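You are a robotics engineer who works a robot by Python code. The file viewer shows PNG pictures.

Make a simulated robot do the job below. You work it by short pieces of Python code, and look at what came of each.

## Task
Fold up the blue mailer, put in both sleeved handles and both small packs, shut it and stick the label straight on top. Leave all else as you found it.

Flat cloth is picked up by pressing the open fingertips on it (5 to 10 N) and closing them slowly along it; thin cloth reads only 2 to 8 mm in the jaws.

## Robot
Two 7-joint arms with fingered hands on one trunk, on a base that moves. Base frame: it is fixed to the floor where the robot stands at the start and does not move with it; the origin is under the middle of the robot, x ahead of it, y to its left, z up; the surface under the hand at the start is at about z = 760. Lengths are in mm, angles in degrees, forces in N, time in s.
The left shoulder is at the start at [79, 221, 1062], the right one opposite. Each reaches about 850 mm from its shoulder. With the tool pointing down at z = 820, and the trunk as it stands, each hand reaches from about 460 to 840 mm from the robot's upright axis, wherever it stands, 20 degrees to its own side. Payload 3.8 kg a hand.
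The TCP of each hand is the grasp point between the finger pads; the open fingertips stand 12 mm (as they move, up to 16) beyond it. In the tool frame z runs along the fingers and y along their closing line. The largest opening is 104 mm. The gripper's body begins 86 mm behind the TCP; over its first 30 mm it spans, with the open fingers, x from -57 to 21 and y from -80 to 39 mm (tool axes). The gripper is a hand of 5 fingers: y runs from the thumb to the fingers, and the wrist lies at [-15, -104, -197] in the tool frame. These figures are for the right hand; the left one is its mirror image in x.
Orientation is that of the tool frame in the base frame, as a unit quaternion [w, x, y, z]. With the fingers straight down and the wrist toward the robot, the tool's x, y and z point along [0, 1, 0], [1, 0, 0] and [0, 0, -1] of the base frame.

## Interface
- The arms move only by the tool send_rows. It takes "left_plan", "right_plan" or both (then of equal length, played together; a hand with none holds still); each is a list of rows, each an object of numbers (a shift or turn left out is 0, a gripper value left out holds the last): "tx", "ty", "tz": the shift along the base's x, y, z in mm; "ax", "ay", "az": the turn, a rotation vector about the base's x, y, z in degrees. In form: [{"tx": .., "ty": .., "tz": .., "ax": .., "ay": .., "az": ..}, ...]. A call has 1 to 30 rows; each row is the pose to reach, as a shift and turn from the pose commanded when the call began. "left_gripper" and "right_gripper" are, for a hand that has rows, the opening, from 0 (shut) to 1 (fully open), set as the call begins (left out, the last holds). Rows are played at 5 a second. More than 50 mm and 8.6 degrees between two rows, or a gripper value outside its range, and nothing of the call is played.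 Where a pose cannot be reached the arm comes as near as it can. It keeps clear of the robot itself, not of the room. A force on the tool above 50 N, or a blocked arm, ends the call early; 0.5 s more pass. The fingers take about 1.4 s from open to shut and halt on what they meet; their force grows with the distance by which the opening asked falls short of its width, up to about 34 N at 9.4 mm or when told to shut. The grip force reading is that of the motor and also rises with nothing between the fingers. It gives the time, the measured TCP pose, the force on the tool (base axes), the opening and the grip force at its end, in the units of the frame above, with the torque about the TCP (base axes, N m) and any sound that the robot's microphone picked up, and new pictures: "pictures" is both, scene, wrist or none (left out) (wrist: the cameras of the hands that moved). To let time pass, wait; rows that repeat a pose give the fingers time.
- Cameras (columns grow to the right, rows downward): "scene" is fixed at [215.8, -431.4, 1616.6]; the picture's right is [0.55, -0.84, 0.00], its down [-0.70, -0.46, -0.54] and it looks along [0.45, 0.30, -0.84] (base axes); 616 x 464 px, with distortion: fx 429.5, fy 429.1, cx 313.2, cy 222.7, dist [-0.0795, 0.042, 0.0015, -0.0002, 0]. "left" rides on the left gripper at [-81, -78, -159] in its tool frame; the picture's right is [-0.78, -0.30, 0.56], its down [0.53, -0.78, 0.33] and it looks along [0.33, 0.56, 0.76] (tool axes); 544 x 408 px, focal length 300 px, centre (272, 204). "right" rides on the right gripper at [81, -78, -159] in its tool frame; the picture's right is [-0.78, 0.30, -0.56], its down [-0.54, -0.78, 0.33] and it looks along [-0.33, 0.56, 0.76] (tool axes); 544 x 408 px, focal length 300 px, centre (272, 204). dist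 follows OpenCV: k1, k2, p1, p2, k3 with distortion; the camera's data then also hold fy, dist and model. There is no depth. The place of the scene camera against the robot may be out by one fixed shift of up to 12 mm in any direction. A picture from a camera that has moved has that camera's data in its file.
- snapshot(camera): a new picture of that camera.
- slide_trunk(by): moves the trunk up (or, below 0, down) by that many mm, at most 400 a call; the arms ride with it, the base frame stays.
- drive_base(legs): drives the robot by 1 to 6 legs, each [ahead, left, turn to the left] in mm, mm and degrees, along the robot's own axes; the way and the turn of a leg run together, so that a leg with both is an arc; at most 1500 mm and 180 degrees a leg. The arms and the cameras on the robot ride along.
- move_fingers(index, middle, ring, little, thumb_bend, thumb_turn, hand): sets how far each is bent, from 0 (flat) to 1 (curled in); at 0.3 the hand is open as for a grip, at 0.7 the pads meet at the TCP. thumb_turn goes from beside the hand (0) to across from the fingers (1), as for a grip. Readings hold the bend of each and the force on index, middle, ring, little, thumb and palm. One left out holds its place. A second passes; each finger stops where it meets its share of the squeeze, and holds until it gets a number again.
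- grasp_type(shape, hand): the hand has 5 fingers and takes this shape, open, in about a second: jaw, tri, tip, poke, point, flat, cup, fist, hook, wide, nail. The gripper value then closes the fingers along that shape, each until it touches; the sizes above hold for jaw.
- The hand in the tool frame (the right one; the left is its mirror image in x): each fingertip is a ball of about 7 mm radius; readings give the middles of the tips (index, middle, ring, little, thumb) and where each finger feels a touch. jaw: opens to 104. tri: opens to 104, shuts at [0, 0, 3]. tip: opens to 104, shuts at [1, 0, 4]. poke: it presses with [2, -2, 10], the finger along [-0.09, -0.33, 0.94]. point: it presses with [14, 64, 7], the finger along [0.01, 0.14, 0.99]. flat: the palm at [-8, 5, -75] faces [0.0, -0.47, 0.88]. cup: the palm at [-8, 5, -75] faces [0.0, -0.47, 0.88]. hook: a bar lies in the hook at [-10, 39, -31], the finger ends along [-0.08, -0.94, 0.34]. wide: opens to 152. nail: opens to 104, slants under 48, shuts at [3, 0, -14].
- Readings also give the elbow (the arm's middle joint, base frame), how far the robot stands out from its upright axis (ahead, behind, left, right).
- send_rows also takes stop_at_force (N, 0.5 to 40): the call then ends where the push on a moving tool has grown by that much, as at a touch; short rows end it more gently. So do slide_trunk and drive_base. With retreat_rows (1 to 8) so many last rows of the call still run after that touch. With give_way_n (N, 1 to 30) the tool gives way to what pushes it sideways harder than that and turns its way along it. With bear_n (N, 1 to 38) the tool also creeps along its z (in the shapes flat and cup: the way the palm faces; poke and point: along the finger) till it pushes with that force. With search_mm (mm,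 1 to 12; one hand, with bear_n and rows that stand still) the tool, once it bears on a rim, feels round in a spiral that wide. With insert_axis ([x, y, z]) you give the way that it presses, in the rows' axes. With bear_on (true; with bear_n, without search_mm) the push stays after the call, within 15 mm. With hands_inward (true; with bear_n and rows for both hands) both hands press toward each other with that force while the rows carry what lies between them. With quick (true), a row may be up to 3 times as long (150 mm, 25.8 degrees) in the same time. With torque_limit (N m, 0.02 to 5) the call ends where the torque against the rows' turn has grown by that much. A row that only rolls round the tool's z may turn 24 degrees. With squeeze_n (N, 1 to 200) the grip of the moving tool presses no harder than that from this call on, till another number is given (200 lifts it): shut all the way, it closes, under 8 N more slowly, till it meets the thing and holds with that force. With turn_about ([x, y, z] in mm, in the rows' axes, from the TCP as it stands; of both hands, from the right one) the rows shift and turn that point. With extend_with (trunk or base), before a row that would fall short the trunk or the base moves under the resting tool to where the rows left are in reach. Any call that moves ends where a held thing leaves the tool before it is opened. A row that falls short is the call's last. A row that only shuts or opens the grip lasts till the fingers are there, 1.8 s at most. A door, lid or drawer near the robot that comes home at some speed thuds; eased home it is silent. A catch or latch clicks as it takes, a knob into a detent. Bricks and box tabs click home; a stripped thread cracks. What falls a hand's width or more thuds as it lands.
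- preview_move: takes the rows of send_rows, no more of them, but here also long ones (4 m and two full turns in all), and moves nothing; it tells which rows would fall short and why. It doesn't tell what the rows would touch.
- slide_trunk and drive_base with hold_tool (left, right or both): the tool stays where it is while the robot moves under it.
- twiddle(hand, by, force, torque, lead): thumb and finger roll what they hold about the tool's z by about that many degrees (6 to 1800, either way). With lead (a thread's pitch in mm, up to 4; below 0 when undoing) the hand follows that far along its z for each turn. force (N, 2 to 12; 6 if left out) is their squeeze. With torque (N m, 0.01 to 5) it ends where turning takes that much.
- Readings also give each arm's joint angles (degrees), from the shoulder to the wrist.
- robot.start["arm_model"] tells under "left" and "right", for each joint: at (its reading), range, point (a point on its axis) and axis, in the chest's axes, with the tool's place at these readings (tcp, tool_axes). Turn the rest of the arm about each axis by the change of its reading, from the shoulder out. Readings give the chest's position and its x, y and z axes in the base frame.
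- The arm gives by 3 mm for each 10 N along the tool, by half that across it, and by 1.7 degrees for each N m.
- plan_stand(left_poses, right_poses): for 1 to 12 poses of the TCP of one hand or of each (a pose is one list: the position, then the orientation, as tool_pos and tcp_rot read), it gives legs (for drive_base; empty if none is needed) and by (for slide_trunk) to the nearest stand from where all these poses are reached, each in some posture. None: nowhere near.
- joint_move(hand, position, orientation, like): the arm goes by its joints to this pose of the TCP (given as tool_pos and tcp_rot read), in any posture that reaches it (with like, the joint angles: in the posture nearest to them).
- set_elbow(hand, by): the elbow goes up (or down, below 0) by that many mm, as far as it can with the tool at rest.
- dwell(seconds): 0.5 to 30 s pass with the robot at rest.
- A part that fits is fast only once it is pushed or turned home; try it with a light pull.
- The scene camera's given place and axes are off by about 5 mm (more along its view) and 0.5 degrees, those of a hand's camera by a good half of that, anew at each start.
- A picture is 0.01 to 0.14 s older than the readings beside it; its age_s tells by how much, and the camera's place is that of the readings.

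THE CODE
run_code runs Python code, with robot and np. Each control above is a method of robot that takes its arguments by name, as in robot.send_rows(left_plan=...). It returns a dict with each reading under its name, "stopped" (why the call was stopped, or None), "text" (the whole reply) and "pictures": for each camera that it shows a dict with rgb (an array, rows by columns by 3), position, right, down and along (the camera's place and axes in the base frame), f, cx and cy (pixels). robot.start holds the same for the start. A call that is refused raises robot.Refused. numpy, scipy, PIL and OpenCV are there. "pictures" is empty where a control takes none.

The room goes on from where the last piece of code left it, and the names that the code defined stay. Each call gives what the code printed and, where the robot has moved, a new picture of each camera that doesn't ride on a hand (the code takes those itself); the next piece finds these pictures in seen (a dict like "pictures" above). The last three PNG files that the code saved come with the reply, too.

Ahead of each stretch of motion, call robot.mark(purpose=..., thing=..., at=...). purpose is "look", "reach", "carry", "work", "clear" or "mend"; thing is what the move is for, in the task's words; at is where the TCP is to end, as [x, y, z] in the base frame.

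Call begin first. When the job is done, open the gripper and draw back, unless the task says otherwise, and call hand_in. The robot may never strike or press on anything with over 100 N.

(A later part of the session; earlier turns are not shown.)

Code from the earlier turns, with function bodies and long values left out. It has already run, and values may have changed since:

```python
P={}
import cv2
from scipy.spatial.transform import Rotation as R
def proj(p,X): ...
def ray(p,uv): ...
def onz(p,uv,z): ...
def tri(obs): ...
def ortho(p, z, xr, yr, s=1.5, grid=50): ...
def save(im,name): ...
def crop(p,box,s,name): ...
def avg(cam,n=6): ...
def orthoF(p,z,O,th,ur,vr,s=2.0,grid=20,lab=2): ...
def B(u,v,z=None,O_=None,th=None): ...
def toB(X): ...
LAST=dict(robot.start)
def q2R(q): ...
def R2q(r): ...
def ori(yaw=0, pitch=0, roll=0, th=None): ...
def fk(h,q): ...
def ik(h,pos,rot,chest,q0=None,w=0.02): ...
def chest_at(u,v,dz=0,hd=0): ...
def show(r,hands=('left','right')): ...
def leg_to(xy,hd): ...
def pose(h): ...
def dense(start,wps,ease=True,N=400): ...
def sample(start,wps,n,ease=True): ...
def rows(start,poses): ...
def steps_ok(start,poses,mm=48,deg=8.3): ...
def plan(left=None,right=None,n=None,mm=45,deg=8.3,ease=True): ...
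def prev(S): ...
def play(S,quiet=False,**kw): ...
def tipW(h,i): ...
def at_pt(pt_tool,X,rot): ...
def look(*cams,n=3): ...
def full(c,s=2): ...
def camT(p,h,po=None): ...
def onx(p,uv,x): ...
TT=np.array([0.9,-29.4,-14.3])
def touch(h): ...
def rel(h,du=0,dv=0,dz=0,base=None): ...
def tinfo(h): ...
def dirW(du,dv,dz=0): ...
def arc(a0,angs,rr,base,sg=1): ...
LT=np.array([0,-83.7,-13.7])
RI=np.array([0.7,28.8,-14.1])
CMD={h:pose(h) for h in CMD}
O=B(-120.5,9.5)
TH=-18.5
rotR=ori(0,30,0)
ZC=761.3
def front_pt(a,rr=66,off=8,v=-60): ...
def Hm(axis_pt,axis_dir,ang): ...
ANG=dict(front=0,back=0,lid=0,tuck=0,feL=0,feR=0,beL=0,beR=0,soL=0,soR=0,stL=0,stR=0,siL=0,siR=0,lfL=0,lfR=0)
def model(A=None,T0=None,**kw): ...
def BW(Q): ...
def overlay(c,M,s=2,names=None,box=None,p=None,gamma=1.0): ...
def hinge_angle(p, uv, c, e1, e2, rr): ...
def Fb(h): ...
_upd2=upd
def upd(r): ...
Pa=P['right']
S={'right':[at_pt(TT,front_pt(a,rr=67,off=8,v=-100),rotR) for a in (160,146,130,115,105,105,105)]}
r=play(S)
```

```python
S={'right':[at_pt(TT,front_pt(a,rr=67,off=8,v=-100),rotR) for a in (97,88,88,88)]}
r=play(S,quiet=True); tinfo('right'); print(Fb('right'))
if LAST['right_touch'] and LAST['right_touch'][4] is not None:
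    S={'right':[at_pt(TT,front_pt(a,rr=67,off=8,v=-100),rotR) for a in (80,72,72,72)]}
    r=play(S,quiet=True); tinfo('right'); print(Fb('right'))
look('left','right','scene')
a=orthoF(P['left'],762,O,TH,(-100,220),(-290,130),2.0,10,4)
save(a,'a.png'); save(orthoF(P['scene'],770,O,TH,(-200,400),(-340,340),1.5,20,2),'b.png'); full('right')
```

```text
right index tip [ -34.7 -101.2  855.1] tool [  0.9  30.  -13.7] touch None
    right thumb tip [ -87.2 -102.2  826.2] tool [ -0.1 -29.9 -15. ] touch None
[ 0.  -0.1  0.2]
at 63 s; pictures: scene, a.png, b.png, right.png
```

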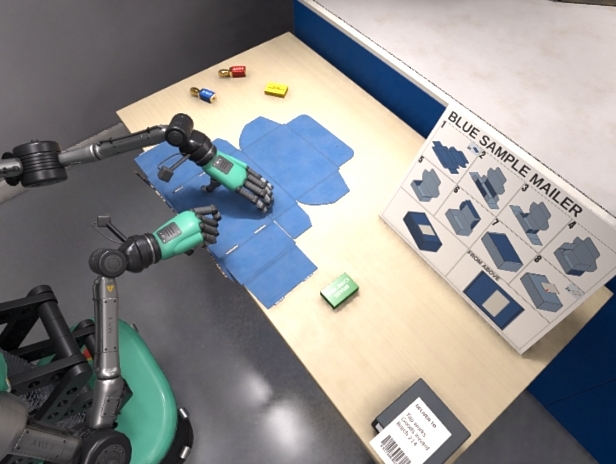

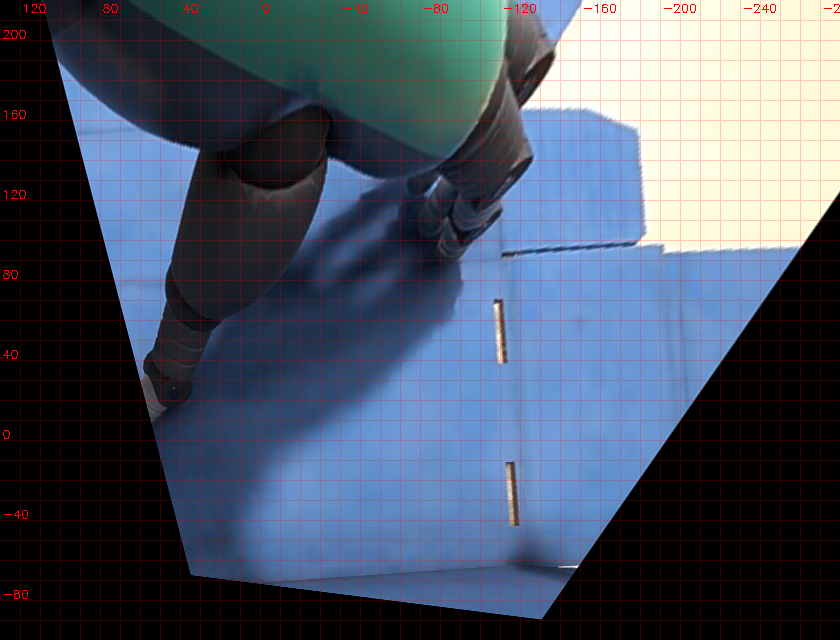

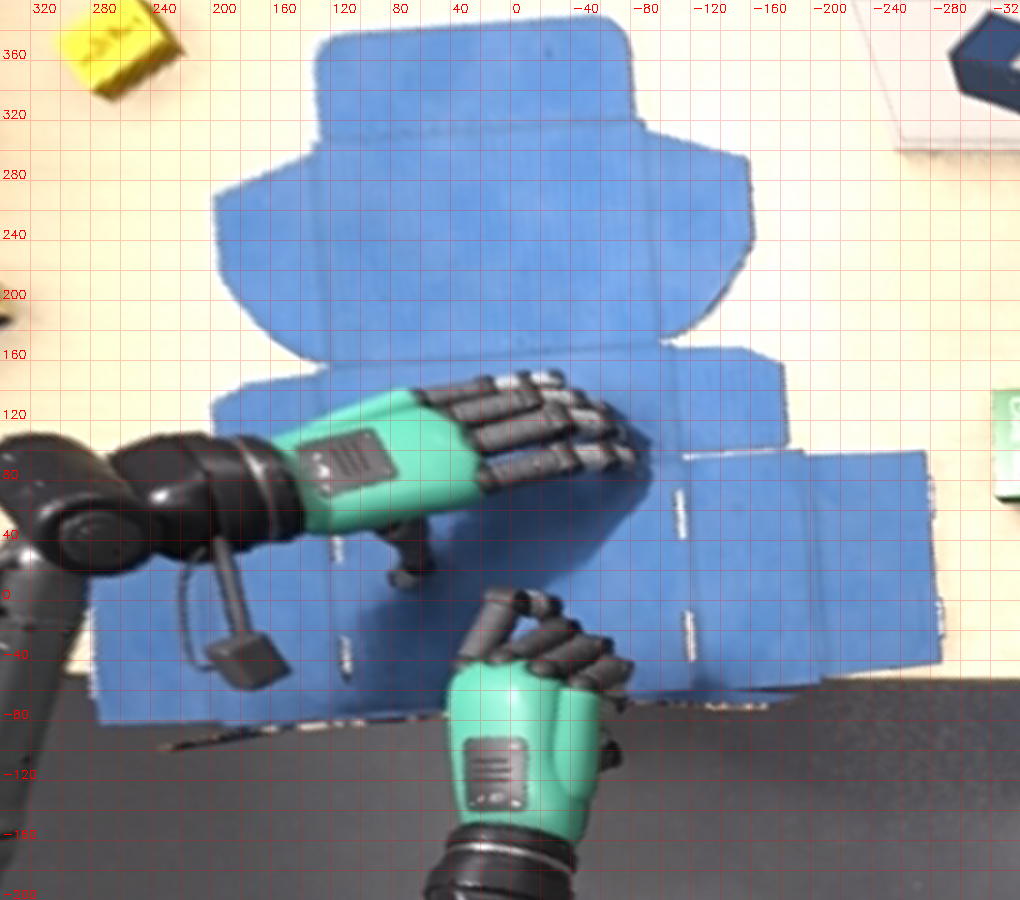

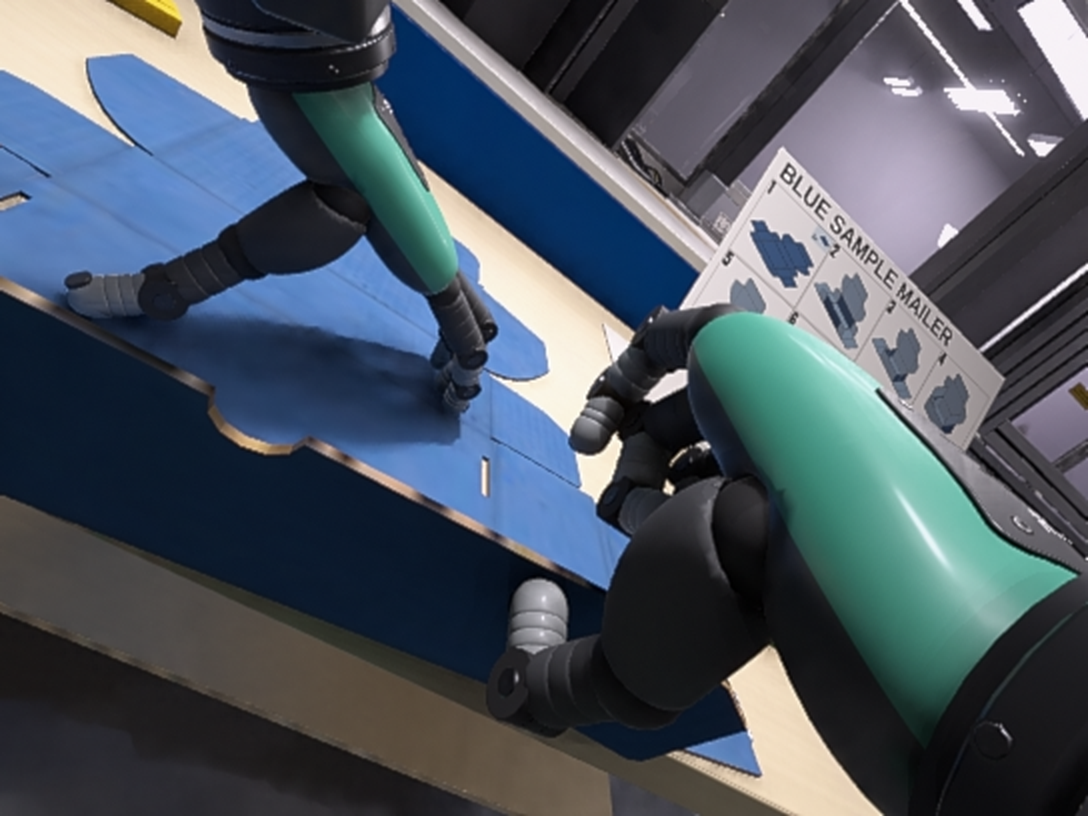

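```python
SC_OFF=dirW(-1.5,-2,-8)
_avg=avg
def avg(cam,n=3):
    p=_avg(cam,n)
    if cam=='scene': p['position']=p['position']+SC_OFF
    return p
O=B(6.3,-0.8); TH=-14.5
look('scene')
for uv in ((212,387),(309,438),(100,330),(500,541)):
    print(hinge_angle(P['right'],np.array(uv)/2-0.5,(-77,0,ZC),np.array([-1,0,0]),np.array([0,0,1]),77.5)[0])
save(overlay('right',model(front=82)),'a.png'); save(overlay('scene',model(front=82),s=4,box=(110,90,380,330)),'b.png')
```

```text
(78.6, array([-92.3,   2.6, 837.3]))
(78.4, array([-92.5, -19.9, 837.2]))
(78.4, array([-92.6,  25. , 837.2]))
(77.5, array([-93.7, -74.7, 837. ]))
at 63 s; pictures: a.png, b.png
```

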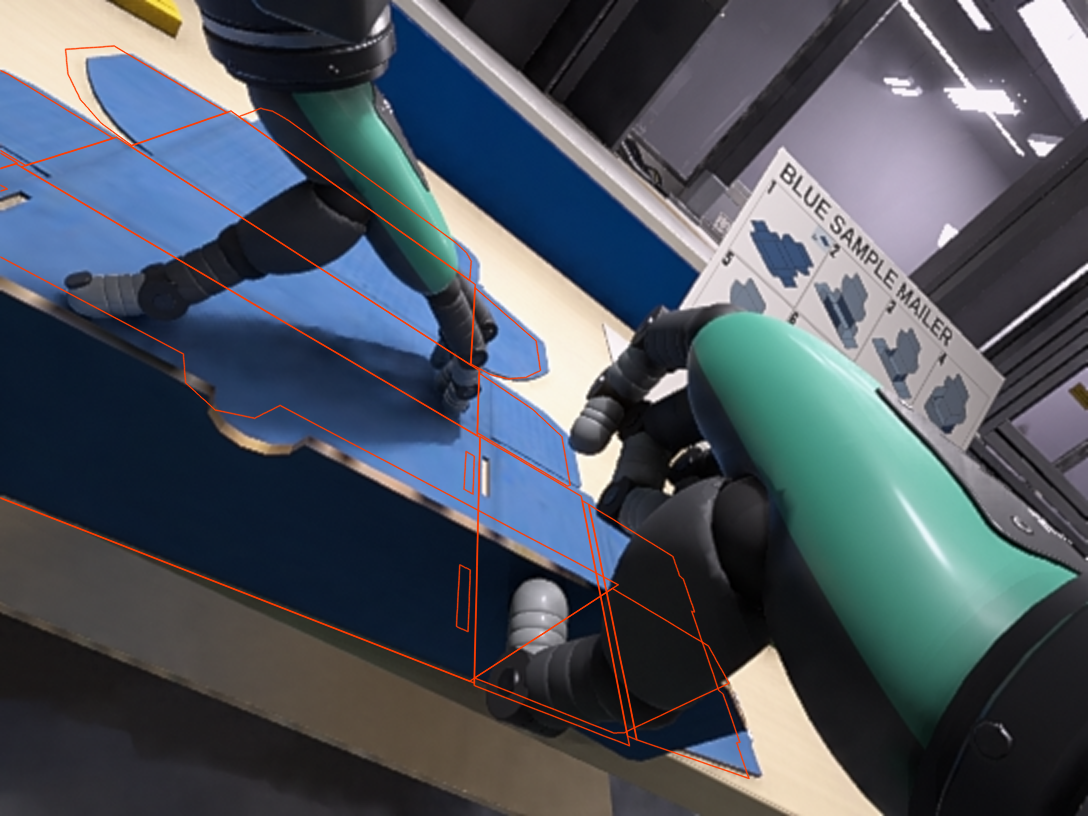

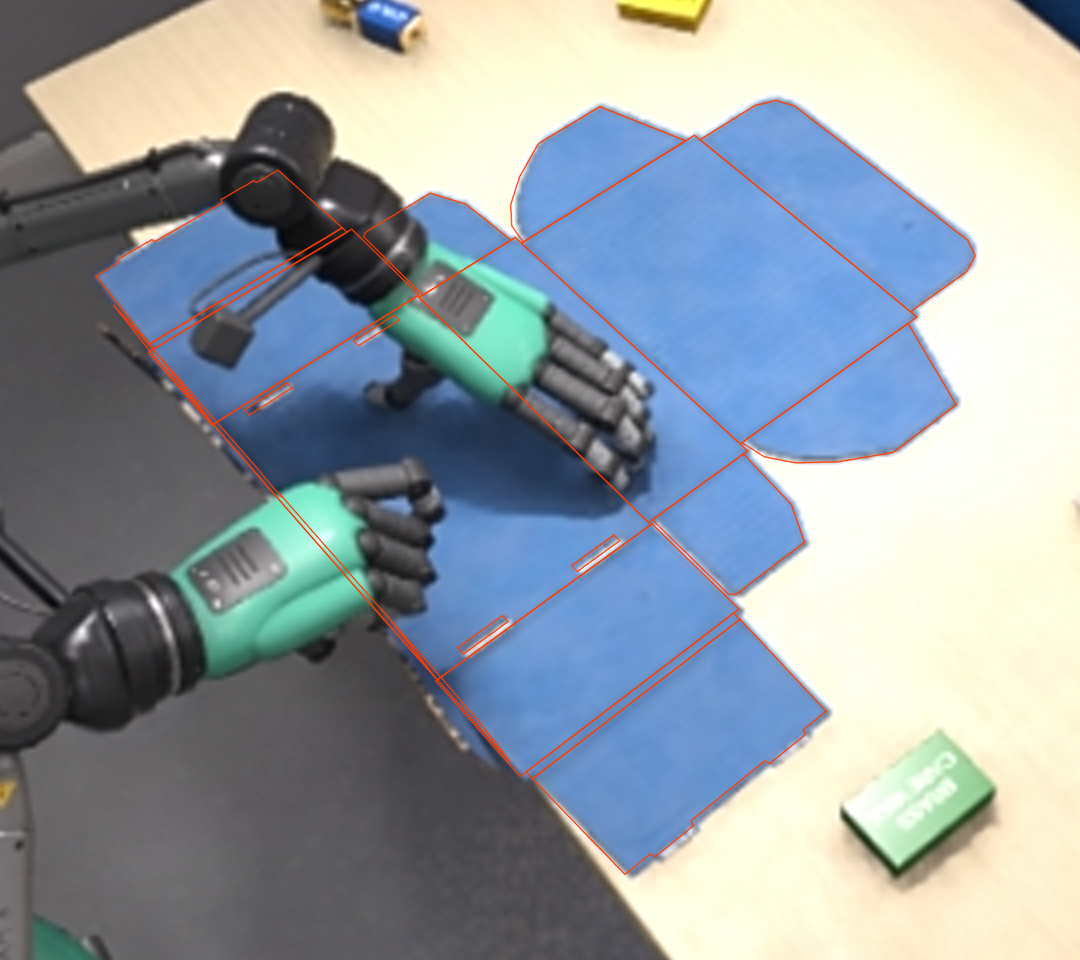

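```python
O=B(0,-9); SC_OFF=dirW(-1.5,-7.5,-8); ANG['front']=78
look('scene')
save(overlay('right',model()),'a.png'); save(overlay('scene',model(),s=4,box=(110,90,380,330)),'b.png')
print('robot',toB(LAST['robot x, y, heading'][:2]),LAST['robot x, y, heading'][2]-TH)
def chest_now(du=0,dv=0,dz=0): return np.array(LAST['chest position'])+dirW(du,dv,dz),np.array(LAST['chest axes']).T
FT=np.array([-18,106,-19.]); PN=np.array([2,0,-14.])
tests=[('right',at_pt(PN,(-90,20,822),ori(0,12,0))),('right',at_pt(PN,(-75,20,912),ori(0,5,0))),('right',at_pt(PN,(-90,20,822),ori(25,12,0))),
('left',at_pt(FT,(235,150,770),ori(-45,23,0))),('left',at_pt(FT,(235,150,770),ori(-60,23,0))),('left',at_pt(FT,(235,150,770),ori(-75,23,0))),
('left',at_pt(FT,(160,150,900),ori(-80,30,0))),('left',at_pt(FT,(80,150,940),ori(-90,30,0))),('left',at_pt(FT,(-60,150,870),ori(-90,30,0))),
('right',at_pt(RI,(0,-235,768),ori(40,0,0))),('right',at_pt(RI,(-10,0,768),ori(60,0,0)))]
for du in (0,60,100):
    print('du',du)
    for h,(p,q) in tests:
        a,e,ea=ik(h,p,q,chest_now(du),LAST[h+'_joint angles']); el=fk(h,a)[2][3]; cp,cR=chest_now(du)
        print('  ',h,toB(p),a,round(e,1),round(ea,1),'elbow',toB(cp+cR@el))
print([toB(onz(P['scene'],uv,zz)) for uv,zz in (((203,95),775),((233,72),775),((276,90),780),((340,287),790))])
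```

```text
robot [-587.    41.1] -3.3000000000000007
du 0
   right [-87.1  18.  808.3] [ 33.    5.8 -42.9 121.2 -14.  -93.1  37.2] 0.0 0.0 elbow [-407.7 -201.6  792.1]
   right [-73.8  18.  898.1] [  49.1   -3.   -36.2  116.3   -4.9 -111.1   31.3] 0.0 0.0 elbow [-334.2 -163.6  837.8]
   right [-86.5  19.4 808.3] [ 36.2  17.4 -38.5 123.1  14.2 -80.5  21.3] 0.0 0.0 elbow [-398.4 -262.7  807.3]
   left [184.  226.5 711.1] [ 67.9  17.8 -15.8  29.8  80.4 -51.6 -74.1] 0.0 0.0 elbow [-248.2  322.8  919.6]
   left [205.5 237.1 711.1] [ 78.8  15.5 -12.9  11.   81.7 -58.3 -93.6] 27.0 7.5 elbow [-223.8  311.5  967.5]
   left [229.1 241.7 711.1] [  80.2   15.8  -15.1   10.9   81.5  -62.7 -100.9] 58.0 16.6 elbow [-221.6  311.6  974. ]
   left [163.4 234.2 830.5] [ 88.   19.8 -19.6  11.   90.6 -83.3 -96.6] 22.0 7.0 elbow [-216.1  328.8 1012.4]
   left [ 98.  232.3 870.5] [ 91.3  20.9 -21.7  11.1  91.6 -99.5 -97.2] 5.7 1.8 elbow [-214.9  333.1 1028.2]
   left [-42.  232.3 800.5] [ 40.7  30.9  -0.9  78.7  97.3 -98.  -75.4] 0.0 0.0 elbow [-348.2  396.9  850.9]
   right [ -21.6 -254.   753.9] [ 37.8  30.6  -6.   93.5  54.2 -82.8 -32.8] 0.0 0.0 elbow [-402.6 -338.6  842.1]
   right [-23.8 -25.3 753.9] [ 47.2  12.3 -26.6  91.2  46.4 -83.7 -30.8] 0.0 0.0 elbow [-346.1 -245.1  835. ]
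du 60
   right [-87.1  18.  808.3] [ 26.    8.2 -47.6 131.5 -19.8 -97.5  38.5] 0.0 0.0 elbow [-383.4 -209.7  780.1]
   right [-73.8  18.  898.1] [  68.2   19.4  -56.7  127.7   24.4 -114.    65. ] 0.0 0.0 elbow [-228.  -273.3  909.1]
   right [-86.5  19.4 808.3] [ 29.5  20.9 -41.3 134.5   9.5 -84.1  25.2] 0.0 0.0 elbow [-371.6 -276.9  798.1]
   left [184.  226.5 711.1] [ 47.9  26.1 -14.9  63.1  76.4 -51.6 -56.8] 0.0 0.0 elbow [-257.1  367.2  857.4]
   left [205.5 237.1 711.1] [ 72.8  18.9 -14.1  19.7  84.2 -67.1 -90. ] 0.1 0.0 elbow [-178.   328.6  942.4]
   left [229.1 241.7 711.1] [  79.1   17.3  -12.8   11.    80.2  -71.5 -101.4] 29.6 9.0 elbow [-164.9  320.3  969.9]
   left [163.4 234.2 830.5] [ 77.   23.2 -12.5  28.8  88.6 -91.7 -88.5] 0.0 0.0 elbow [-175.4  349.7  964.8]
   left [ 98.  232.3 870.5] [  65.6   28.2   -9.5   54.7   94.9 -101.4  -77.2] 0.0 0.0 elbow [-206.6  376.   923.7]
   left [-42.  232.3 800.5] [ 27.3  29.2   8.5  94.8  97.  -99.9 -70.6] 0.0 0.0 elbow [-340.9  397.   822.6]
   right [ -21.6 -254.   753.9] [ 25.   34.9  -0.2 107.8  57.2 -83.1 -28.9] 0.0 0.0 elbow [-398.1 -356.6  832.2]
   right [-23.8 -25.3 753.9] [ 39.6  19.3 -29.  106.5  47.7 -84.1 -23.4] 0.0 0.0 elbow [-323.3 -276.7  820.1]
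du 100
   right [-87.1  18.  808.3] [ 21.5   9.8 -51.8 137.6 -24.8 -99.9  39.5] 0.0 0.0 elbow [-368.1 -215.1  774.8]
   right [-73.8  18.  898.1] [  78.7   24.8  -66.4  134.5   35.  -114.    79.6] 0.0 0.0 elbow [-174.2 -298.5  954.2]
   right [-86.5  19.4 808.3] [ 25.   23.1 -44.  141.4   5.2 -86.2  27.5] 0.0 0.0 elbow [-354.7 -285.2  794.2]
   left [184.  226.5 711.1] [ 38.2  29.5 -12.4  76.7  74.6 -51.4 -50.9] 0.0 0.0 elbow [-255.9  386.1  839.1]
   left [205.5 237.1 711.1] [ 54.1  25.1 -12.2  51.2  84.  -67.2 -75.6] 0.0 0.0 elbow [-195.   362.6  876.5]
   left [229.1 241.7 711.1] [  78.1   18.    -9.1   11.    77.4  -77.5 -101.9] 12.3 3.9 elbow [-127.6  325.9  966.2]
   left [163.4 234.2 830.5] [ 61.1  27.8  -8.4  54.9  92.2 -91.2 -77.3] 0.0 0.0 elbow [-177.7  375.6  906.3]
   left [ 98.  232.3 870.5] [  55.    30.8   -4.8   70.7   97.7 -100.8  -70.6] 0.0 0.0 elbow [-200.   392.   890.9]
   left [-42.  232.3 800.5] [  19.5   26.1   14.7  104.1   96.3 -102.6  -68.4] 0.0 0.0 elbow [-334.7  388.   806.8]
   right [ -21.6 -254.   753.9] [ 15.9  35.6   5.5 116.3  58.2 -83.7 -28. ] 0.0 0.0 elbow [-395.7 -359.4  826.9]
   right [-23.8 -25.3 753.9] [ 35.   24.1 -30.3 115.7  48.  -83.5 -18.7] 0.0 0.0 elbow [-307.5 -297.7  816.2]
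[array([199., 350., 775.]), array([325.2, 375.5, 775. ]), array([365.2, 217.5, 780. ]), array([  67.2, -354.7,  790. ])]
at 63 s; pictures: a.png, b.png
```

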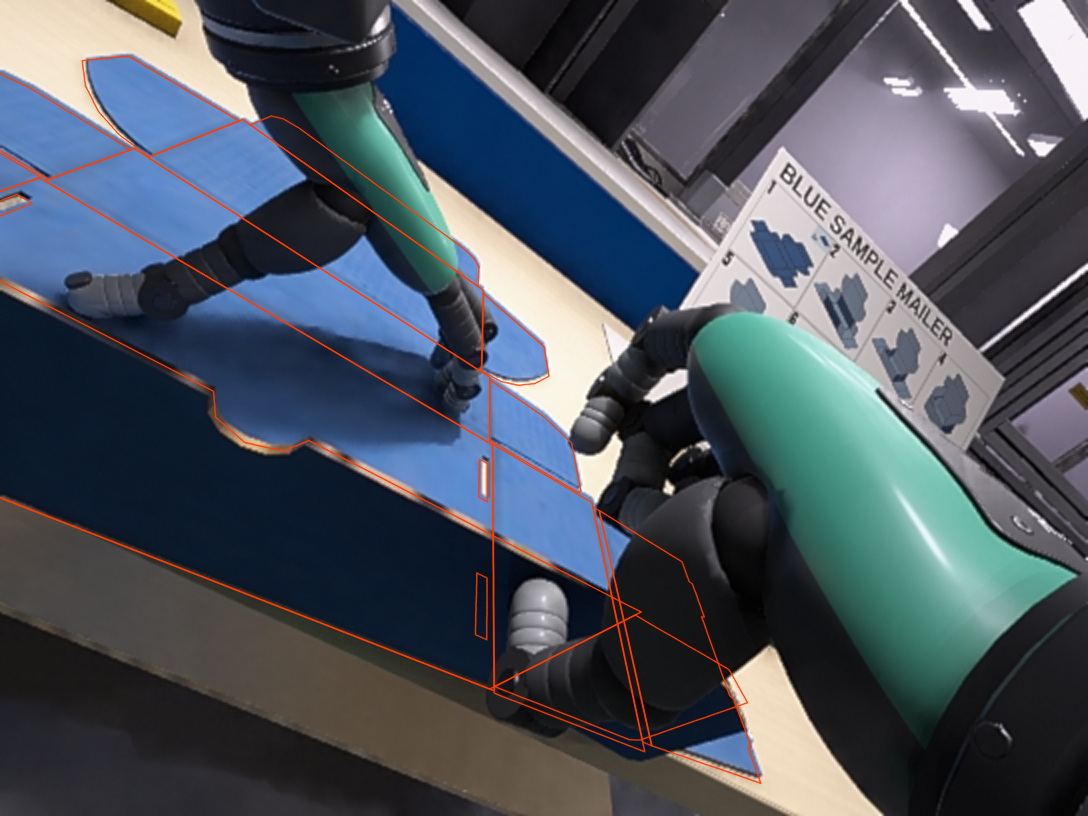

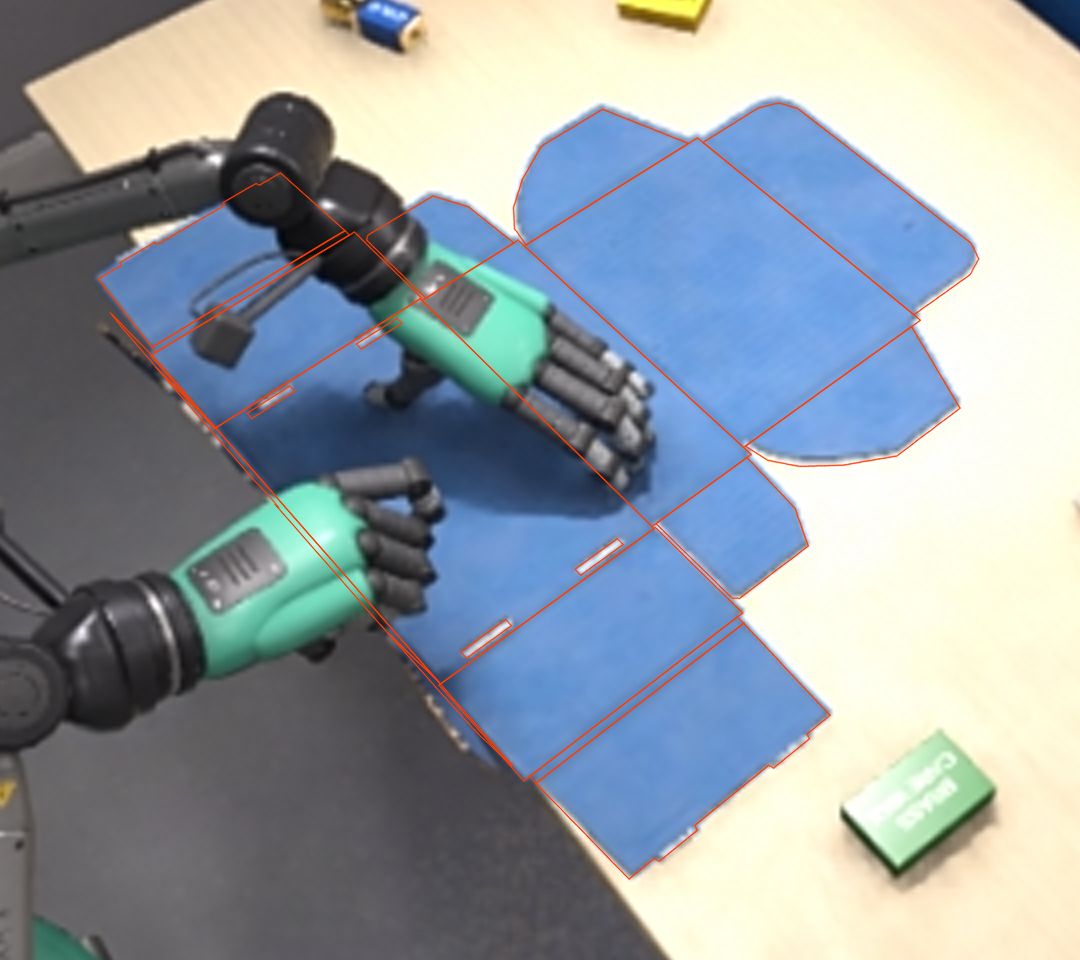

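```python
CMD={h:pose(h) for h in CMD}
rotP=ori(0,20,0)
Rw=at_pt(PN,(-90,20,822),rotP)
Lw=at_pt(FT,(150,195,850),ori(-60,13,0))
S=plan(left=[rel('left',0,8,25),Lw],right=[(CMD['right'][0]+dirW(-12,8,-3),CMD['right'][1]),at_pt(PN,(-90,-40,823),ori(0,24,0)),Rw],mm=40)
r=prev(S)
CAM={'left':np.array([-81,-78,-159.]),'right':np.array([81,-78,-159.])}
for (p,q),(p2,q2) in zip(S['left'],S['right']): print('Lcam',toB(p+q.apply(CAM['left'])),'Lth',toB(p+q.apply(LT)),'Rcam',toB(p2+q2.apply(CAM['right'])),'Rknuckle',toB(p2+q2.apply([15,45,-85])),'Rth',toB(p2+q2.apply(TT)))
```

```text
preview 12 rows: every row is in reach
left fingertips at the last pose, as now bent (base frame): [[775.0, 256.0, 828.0], [792.0, 260.0, 826.0], [808.0, 265.0, 830.0], [823.0, 281.0, 848.0], [736.0, 414.0, 786.0]]
right fingertips at the last pose, as now bent (base frame): [[520.0, 114.0, 833.0], [477.0, 114.0, 853.0], [467.0, 101.0, 859.0], [461.0, 91.0, 866.0], [465.0, 127.0, 814.0]]
Lcam [-63.2  37.  928.8] Lth [ 10.9  73.6 784.3] Rcam [-214.3    6.7  925.5] Rknuckle [-75.8 -69.4 923.1] Rth [-105.8  -81.6  824.7]
Lcam [-63.8  46.8 936.5] Lth [ 10.7  82.4 792. ] Rcam [-219.8   11.3  923.8] Rknuckle [-81.3 -64.7 921.4] Rth [-111.4  -77.   823. ]
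Lcam [-64.   61.6 940.3] Lth [ 11.3  95.5 795.8] Rcam [-221.    16.1  923.8] Rknuckle [-81.5 -57.9 918.2] Rth [-113.5  -70.5  820.5]
Lcam [-62.9  81.5 943.8] Lth [ 13.3 113.3 799.3] Rcam [-221.5   22.9  922.8] Rknuckle [-80.9 -48.5 913.3] Rth [-115.3  -61.5  816.5]
Lcam [-60.1 106.6 946.5] Lth [ 17.2 136.3 802.1] Rcam [-221.2   31.3  922.1] Rknuckle [-79.5 -37.2 908.4] Rth [-116.5  -50.8  812.6]
Lcam [-55.4 137.  948.3] Lth [ 22.9 164.5 804. ] Rcam [-220.1   40.5  923.9] Rknuckle [-77.6 -25.5 906.1] Rth [-117.   -39.6  811.3]
Lcam [-49.1 171.7 949.1] Lth [ 30.3 197.  805. ] Rcam [-218.8   52.1  925.3] Rknuckle [-76.6 -13.9 905.5] Rth [-117.3  -28.   811.3]
Lcam [-41.4 209.4 949.1] Lth [ 39.1 232.5 805.2] Rcam [-217.4   63.6  926.8] Rknuckle [-75.5  -2.4 905. ] Rth [-117.5  -16.5  811.4]
Lcam [-32.9 247.9 948.4] Lth [ 48.6 269.2 804.8] Rcam [-216.1   74.4  928.2] Rknuckle [-74.5   8.4 904.7] Rth [-117.7   -5.7  811.5]
Lcam [-24.4 285.1 947.3] Lth [ 58.  304.6 804. ] Rcam [-214.8   84.1  929.5] Rknuckle [-73.5  18.1 904.4] Rth [-117.7    4.   811.8]
Lcam [-16.6 318.4 946.1] Lth [ 66.6 336.5 803.1] Rcam [-213.8   92.4  930.7] Rknuckle [-72.7  26.4 904.2] Rth [-117.7   12.3  812. ]
Lcam [ -9.9 346.  945. ] Lth [ 73.8 363.  802.2] Rcam [-212.9   99.   931.6] Rknuckle [-72.   33.  904.1] Rth [-117.7   18.9  812.2]
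at 63 s; pictures: scene
```

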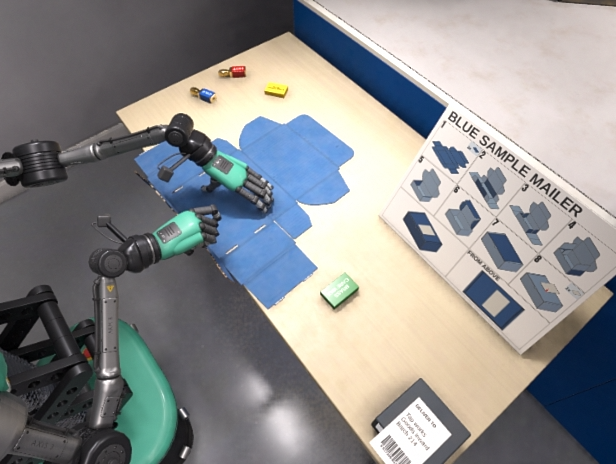

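```python
def sync(*hs):
    for h in hs or CMD: CMD[h]=pose(h)
Lw=at_pt(FT,(150,195,865),ori(-60,13,0))
S=plan(left=[rel('left',0,8,30),Lw],right=[(CMD['right'][0]+dirW(-12,8,-3),CMD['right'][1]),at_pt(PN,(-90,-40,823),ori(0,24,0)),Rw],mm=40)
robot.mark(purpose='reach',thing='blue mailer (front wall, and lid)',at=Rw[0].tolist())
r=play(S); sync()
r=upd(robot.grasp_type(shape='flat',hand='left')); print(r['left_fingertips'],r['left_bend'])
r=upd(robot.drive_base(legs=[[80,0,0]],hold_tool='right')); show(r); sync(); print(toB(r['robot x, y, heading'][:2]),r['robot x, y, heading'][2]-TH)
print([tipW('left',i) for i in range(5)]); tinfo('right')
look('left','right'); save(overlay('left',model()),'a.png'); save(overlay('right',model()),'b.png')
```

```text
t 66.4 stopped None {}
  left box [115.  292.4 806.3] F(box) [-0.4  0.8  0.5] T [0.03, -0.01, 0.0] w 151.9 ff [0.0, 0.1, 0.0, 0.0, 0.0, 0.1] elb [-276.8  394.9  924.9]
  right box [-86.7  19.  809.8] F(box) [ 0.6  0.2 -0.5] T [0.02, 0.01, -0.01] w 45.0 ff [0.1, 0.0, 0.0, 0.0, 0.1, 0.1] elb [-413.1 -227.4  792.5]
  >> left joints allow a turn about the tool's z of: [20.0, -170.0]
  >> right joints allow a turn about the tool's z of: [60.0, -260.0]
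[[-12.3, 95.8, -24.9], [10.2, 105.2, -19.2], [32.0, 95.4, -22.7], [54.8, 74.9, -35.5], [-53.2, 49.0, -45.2]] [0.0, 0.01, 0.02, 0.01, 0.32, 0.2]
t 69.4 stopped None {}
  left box [194.9 286.7 805.9] F(box) [-0.   0.1 -0.7] T [-0.02, 0.0, -0.01] w 0.1 ff [0.0, 0.0, 0.1, 0.0, 0.1, 0.0] elb [-194.6  391.4  928.3]
  right box [-85.1  19.1 809.7] F(box) [-0.4  0.4 -0.8] T [0.01, -0.02, 0.02] w 45.0 ff [0.0, 0.0, 0.0, 0.0, 0.1, 0.0] elb [-377.8 -241.9  781.1]
[-505.3   36.3] -3.3999999999999986
[array([229.3, 206. , 854.5]), array([253.5, 208.6, 852. ]), array([267.7, 227.2, 853.7]), array([275.6, 260.4, 859.8]), array([181.7, 230.6, 867. ])]
    right index tip [-61.6  20.  832.8] tool [  0.9  30.  -13.7] touch None
    right thumb tip [-118.3   19.   813.6] tool [ -0.1 -29.9 -15. ] touch None
at 69 s; pictures: scene, a.png, b.png
```

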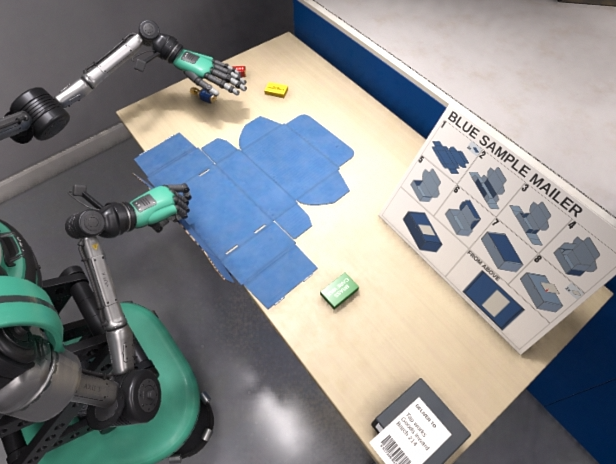

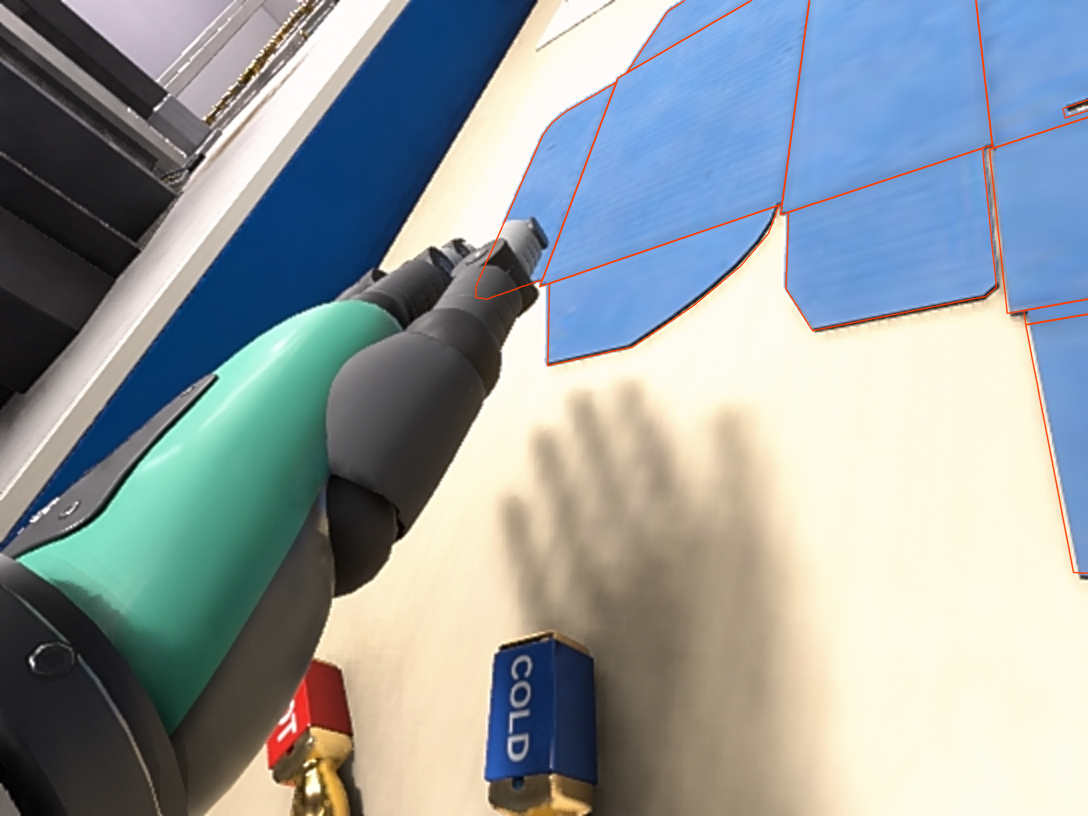

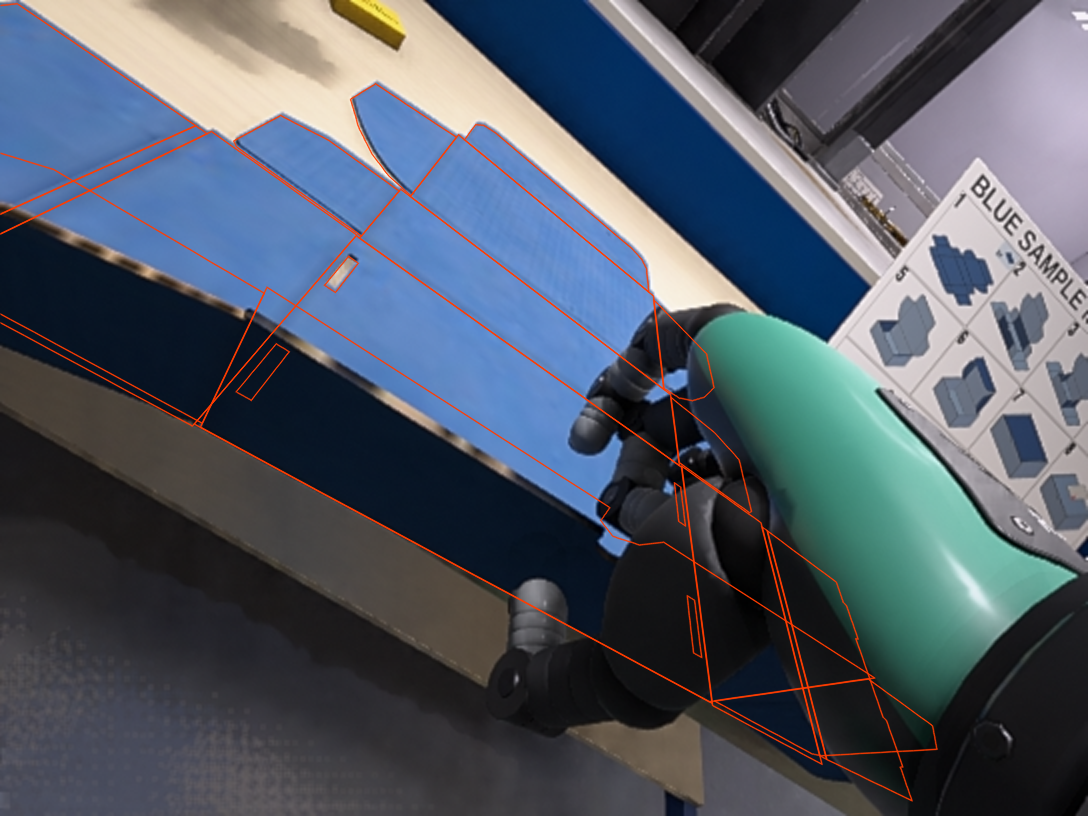

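```python
def wall_ang(p,uvs,c=(-77,0),e1=(-1,0,0),rr=77.5,s=2):
    for uv in uvs: print(hinge_angle(p,np.array(uv)/s-0.5,(c[0],c[1],ZC),np.array(e1),np.array([0,0,1]),rr))
wall_ang(P['right'],((300,336),(450,435),(598,524)))
```

```text
[(73.0, array([-99.6, 105.9, 835.4])), (-171.4, array([ -0.4, 112. , 749.8]))]
[(72.1, array([-100.9,   63.5,  835. ])), (-169.7, array([ -0.8,  32.3, 747.4]))]
[(72.7, array([-100. ,   13.6,  835.3])), (-170.9, array([ -0.5, -60.6, 749.1]))]
at 69 s; pictures: none, as the robot has not moved
```

```python
ANG['front']=72
robot.mark(purpose='reach',thing='blue mailer (pinch the front wall)',at=at_pt(PN,(-95,20,821),rotP)[0].tolist())
w=at_pt(PN,(-95,20,821),rotP)
r=play({'right':[w]*4},right_gripper=0,squeeze_n=12); tinfo('right')
FM=np.array([10.2,105.2,-19.2]); rotF=ori(-60,13,0)
S=plan(right=[at_pt(PN,(-88,20,865),ori(0,19,0)),at_pt(PN,(-75,20,912),ori(0,18,0))],left=[at_pt(FM,(253,198,771),rotF)],n=7)
r=prev(S)
if 'every row' in r['text'] and LAST['right_width']<6 and LAST['right_finger forces'][0]>2:
    robot.mark(purpose='work',thing='blue mailer (tilt it to get under the lid)',at=S['right'][-1][0].tolist())
    r=play(S); tinfo('right'); print([tipW('left',i) for i in range(5)])
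    look('left','scene'); T0=Hm((375,0,0),(0,1,0),11)
    save(overlay('left',model(T0=T0)),'a.png'); save(overlay('scene',model(T0=T0),s=4,box=(110,70,380,330)),'b.png')
```

```text
t 70.7 stopped None {}
  left box [194.8 288.1 806.3] F(box) [0.2 0.3 0.1] T [0.02, -0.01, -0.03] w 0.1 ff [0.0, 0.0, 0.0, 0.1, 0.0, 0.0] elb [-194.6  391.4  928.3]
  right box [-90.1  17.5 809.3] F(box) [-0.3 -0.7  0.1] T [-0.01, 0.02, -0.02] w 28.3 ff [0.1, 0.5, 0.1, 0.0, 0.0, 0.0] elb [-380.5 -244.4  780.8]
  >> right joints allow a turn about the tool's z of: [50.0, -280.0]
    right index tip [-81.4  20.3 827.4] tool [  2.8  14.4 -14. ] touch None
    right middle tip [-109.7    8.6  852. ] tool [ -8.8  -3.8 -46.8] touch (array([-91.6,  13.5, 838.6]), 'rel', array([ 18.2,   4.9, -13.4]))
    right thumb tip [-122.4   18.9  813.3] tool [  1.4 -28.9 -14.8] touch None
preview 7 rows: every row is in reach
left fingertips at the last pose, as now bent (base frame): [[845.0, 211.0, 776.0], [869.0, 207.0, 773.0], [888.0, 222.0, 775.0], [904.0, 252.0, 782.0], [806.0, 246.0, 788.0]]
right fingertips at the last pose, as now bent (base frame): [[521.0, 114.0, 917.0], [491.0, 109.0, 943.0], [482.0, 95.0, 949.0], [476.0, 85.0, 956.0], [480.0, 122.0, 905.0]]
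at 71 s; pictures: scene
```

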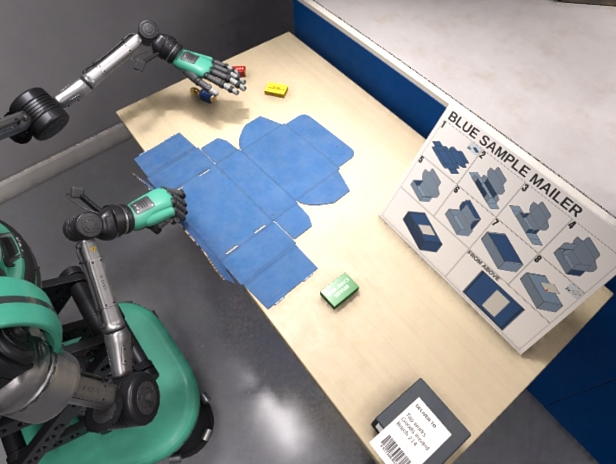

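```python
w=at_pt(PN,(-97,21,827),rotP)
robot.mark(purpose='reach',thing='blue mailer (pinch the front wall)',at=w[0].tolist())
r=play({'right':[w]*4},right_gripper=0,squeeze_n=12); tinfo('right')
look('right'); save(overlay('right',model()),'a.png')
```

```text
t 72.1 stopped None {}
  left box [194.4 288.2 806.8] F(box) [-0.9  0.2  0.5] T [0.0, -0.02, 0.03] w 0.1 ff [0.0, 0.0, 0.0, 0.0, 0.1, 0.1] elb [-194.6  391.4  928.3]
  right box [-93.4  18.7 815.7] F(box) [-1.5  0.1  4.4] T [0.0, -0.02, 0.01] w 0.0 ff [12.5, 0.1, 0.1, 0.0, 12.2, 0.0] elb [-378.7 -242.4  780.2]
  >> right joints allow a turn about the tool's z of: [50.0, -280.0]
    right index tip [-100.5   23.2  830.3] tool [  4.6  -1.7 -16.2] touch (array([-104.3,   20.4,  823.2]), 'rel', array([-3.8, -2.9, -7.1]))
    right thumb tip [-113.    22.2  825.4] tool [  3.5 -15.1 -15.9] touch (array([-107.7,   20.5,  825.1]), 'rel', array([ 5.4, -1.7, -0.4]))
at 72 s; pictures: scene, a.png
```

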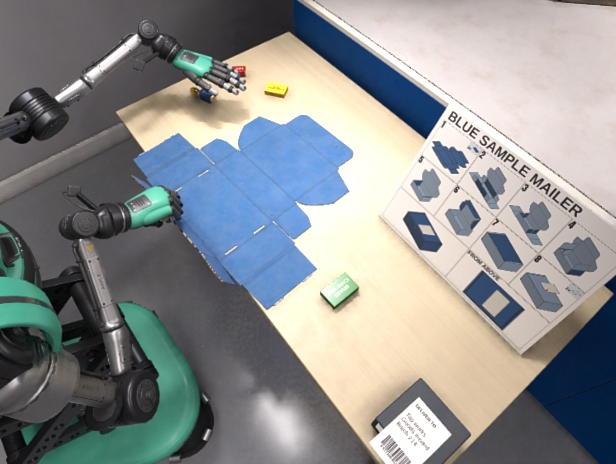

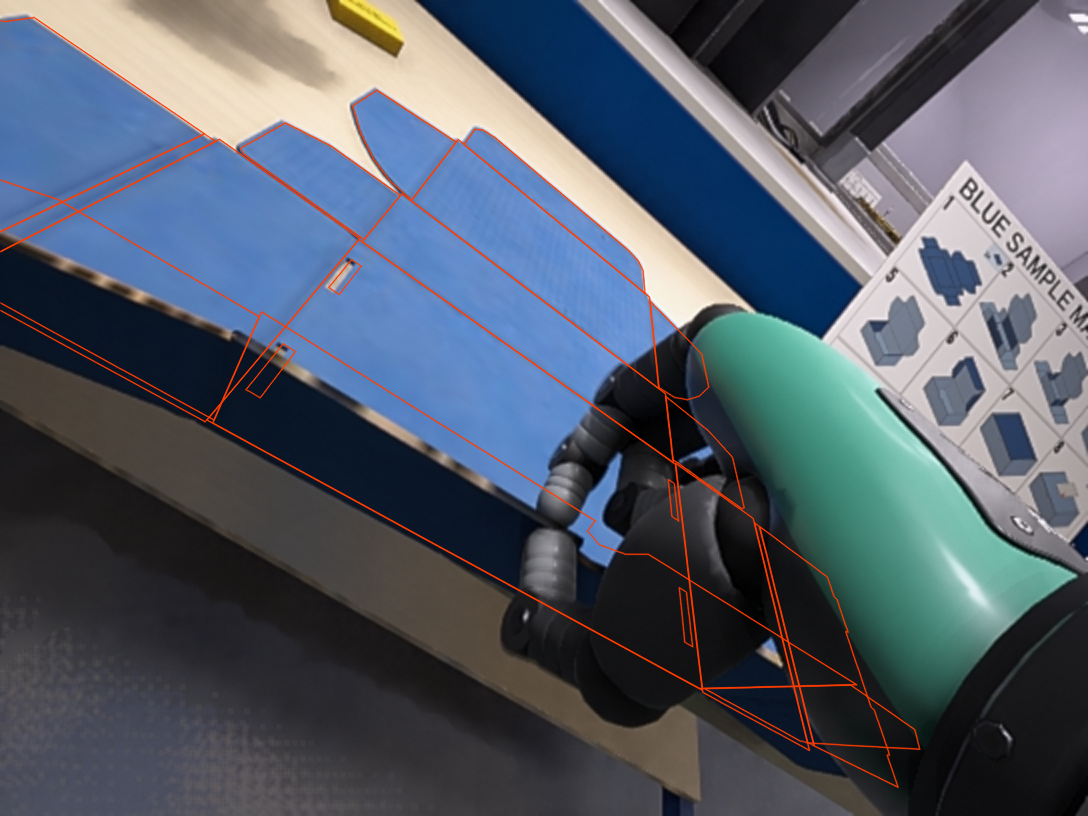

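```python
S=plan(right=[rel('right',14,0,44),rel('right',28,0,90)],left=[at_pt(FM,(253,198,771),rotF)],n=7)
r=prev(S)
if 'every row' in r['text']:
    robot.mark(purpose='work',thing='blue mailer (tilt it to get under the lid)',at=S['right'][-1][0].tolist())
    r=play(S); tinfo('right'); print([tipW('left',i) for i in range(5)])
    look('left','scene'); T0=Hm((375,0,0),(0,1,0),11)
    save(overlay('left',model(T0=T0)),'a.png'); save(overlay('scene',model(T0=T0),s=4,box=(110,70,380,330)),'b.png')
```

```text
preview 7 rows: every row is in reach
left fingertips at the last pose, as now bent (base frame): [[845.0, 211.0, 776.0], [869.0, 207.0, 773.0], [888.0, 222.0, 775.0], [904.0, 252.0, 782.0], [806.0, 246.0, 788.0]]
right fingertips at the last pose, as now bent (base frame): [[514.0, 119.0, 919.0], [493.0, 110.0, 955.0], [485.0, 96.0, 960.0], [480.0, 85.0, 966.0], [501.0, 120.0, 914.0]]
t 74.8 stopped None {}
  left box [193.8 277.9 728.7] F(box) [1.1 0.5 0.2] T [0.0, -0.02, 0.03] w 0.1 ff [0.0, 0.0, 0.1, 0.0, 0.0, 0.0] elb [-193.1  373.   910.4]
  right box [-66.7  18.5 904.9] F(box) [-1.7  0.1 -0.6] T [0.01, 0.05, 0.02] w 0.0 ff [12.3, 0.0, 0.1, 0.0, 12.5, 0.0] elb [-311.3 -187.2  795.4]
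  >> left joints allow a turn about the tool's z of: [10.0, -170.0]
  >> right joints allow a turn about the tool's z of: [30.0, -270.0]
    right index tip [-70.6  23.8 919.2] tool [  5.4   1.2 -14.8] touch (array([-74.9,  20.4, 913.1]), 'rel', array([-4.4, -3.5, -6.2]))
    right thumb tip [-83.   22.2 915.4] tool [  3.7 -11.8 -15.4] touch (array([-77.4,  18.5, 911.3]), 'rel', array([ 5.6, -3.7, -4.1]))
[array([227.9, 195.1, 773.9]), array([252. , 197.6, 771.4]), array([266.4, 216. , 773.7]), array([274.7, 248.9, 780.9]), array([180.6, 219.8, 787.8])]
at 75 s; pictures: scene, a.png, b.png
```

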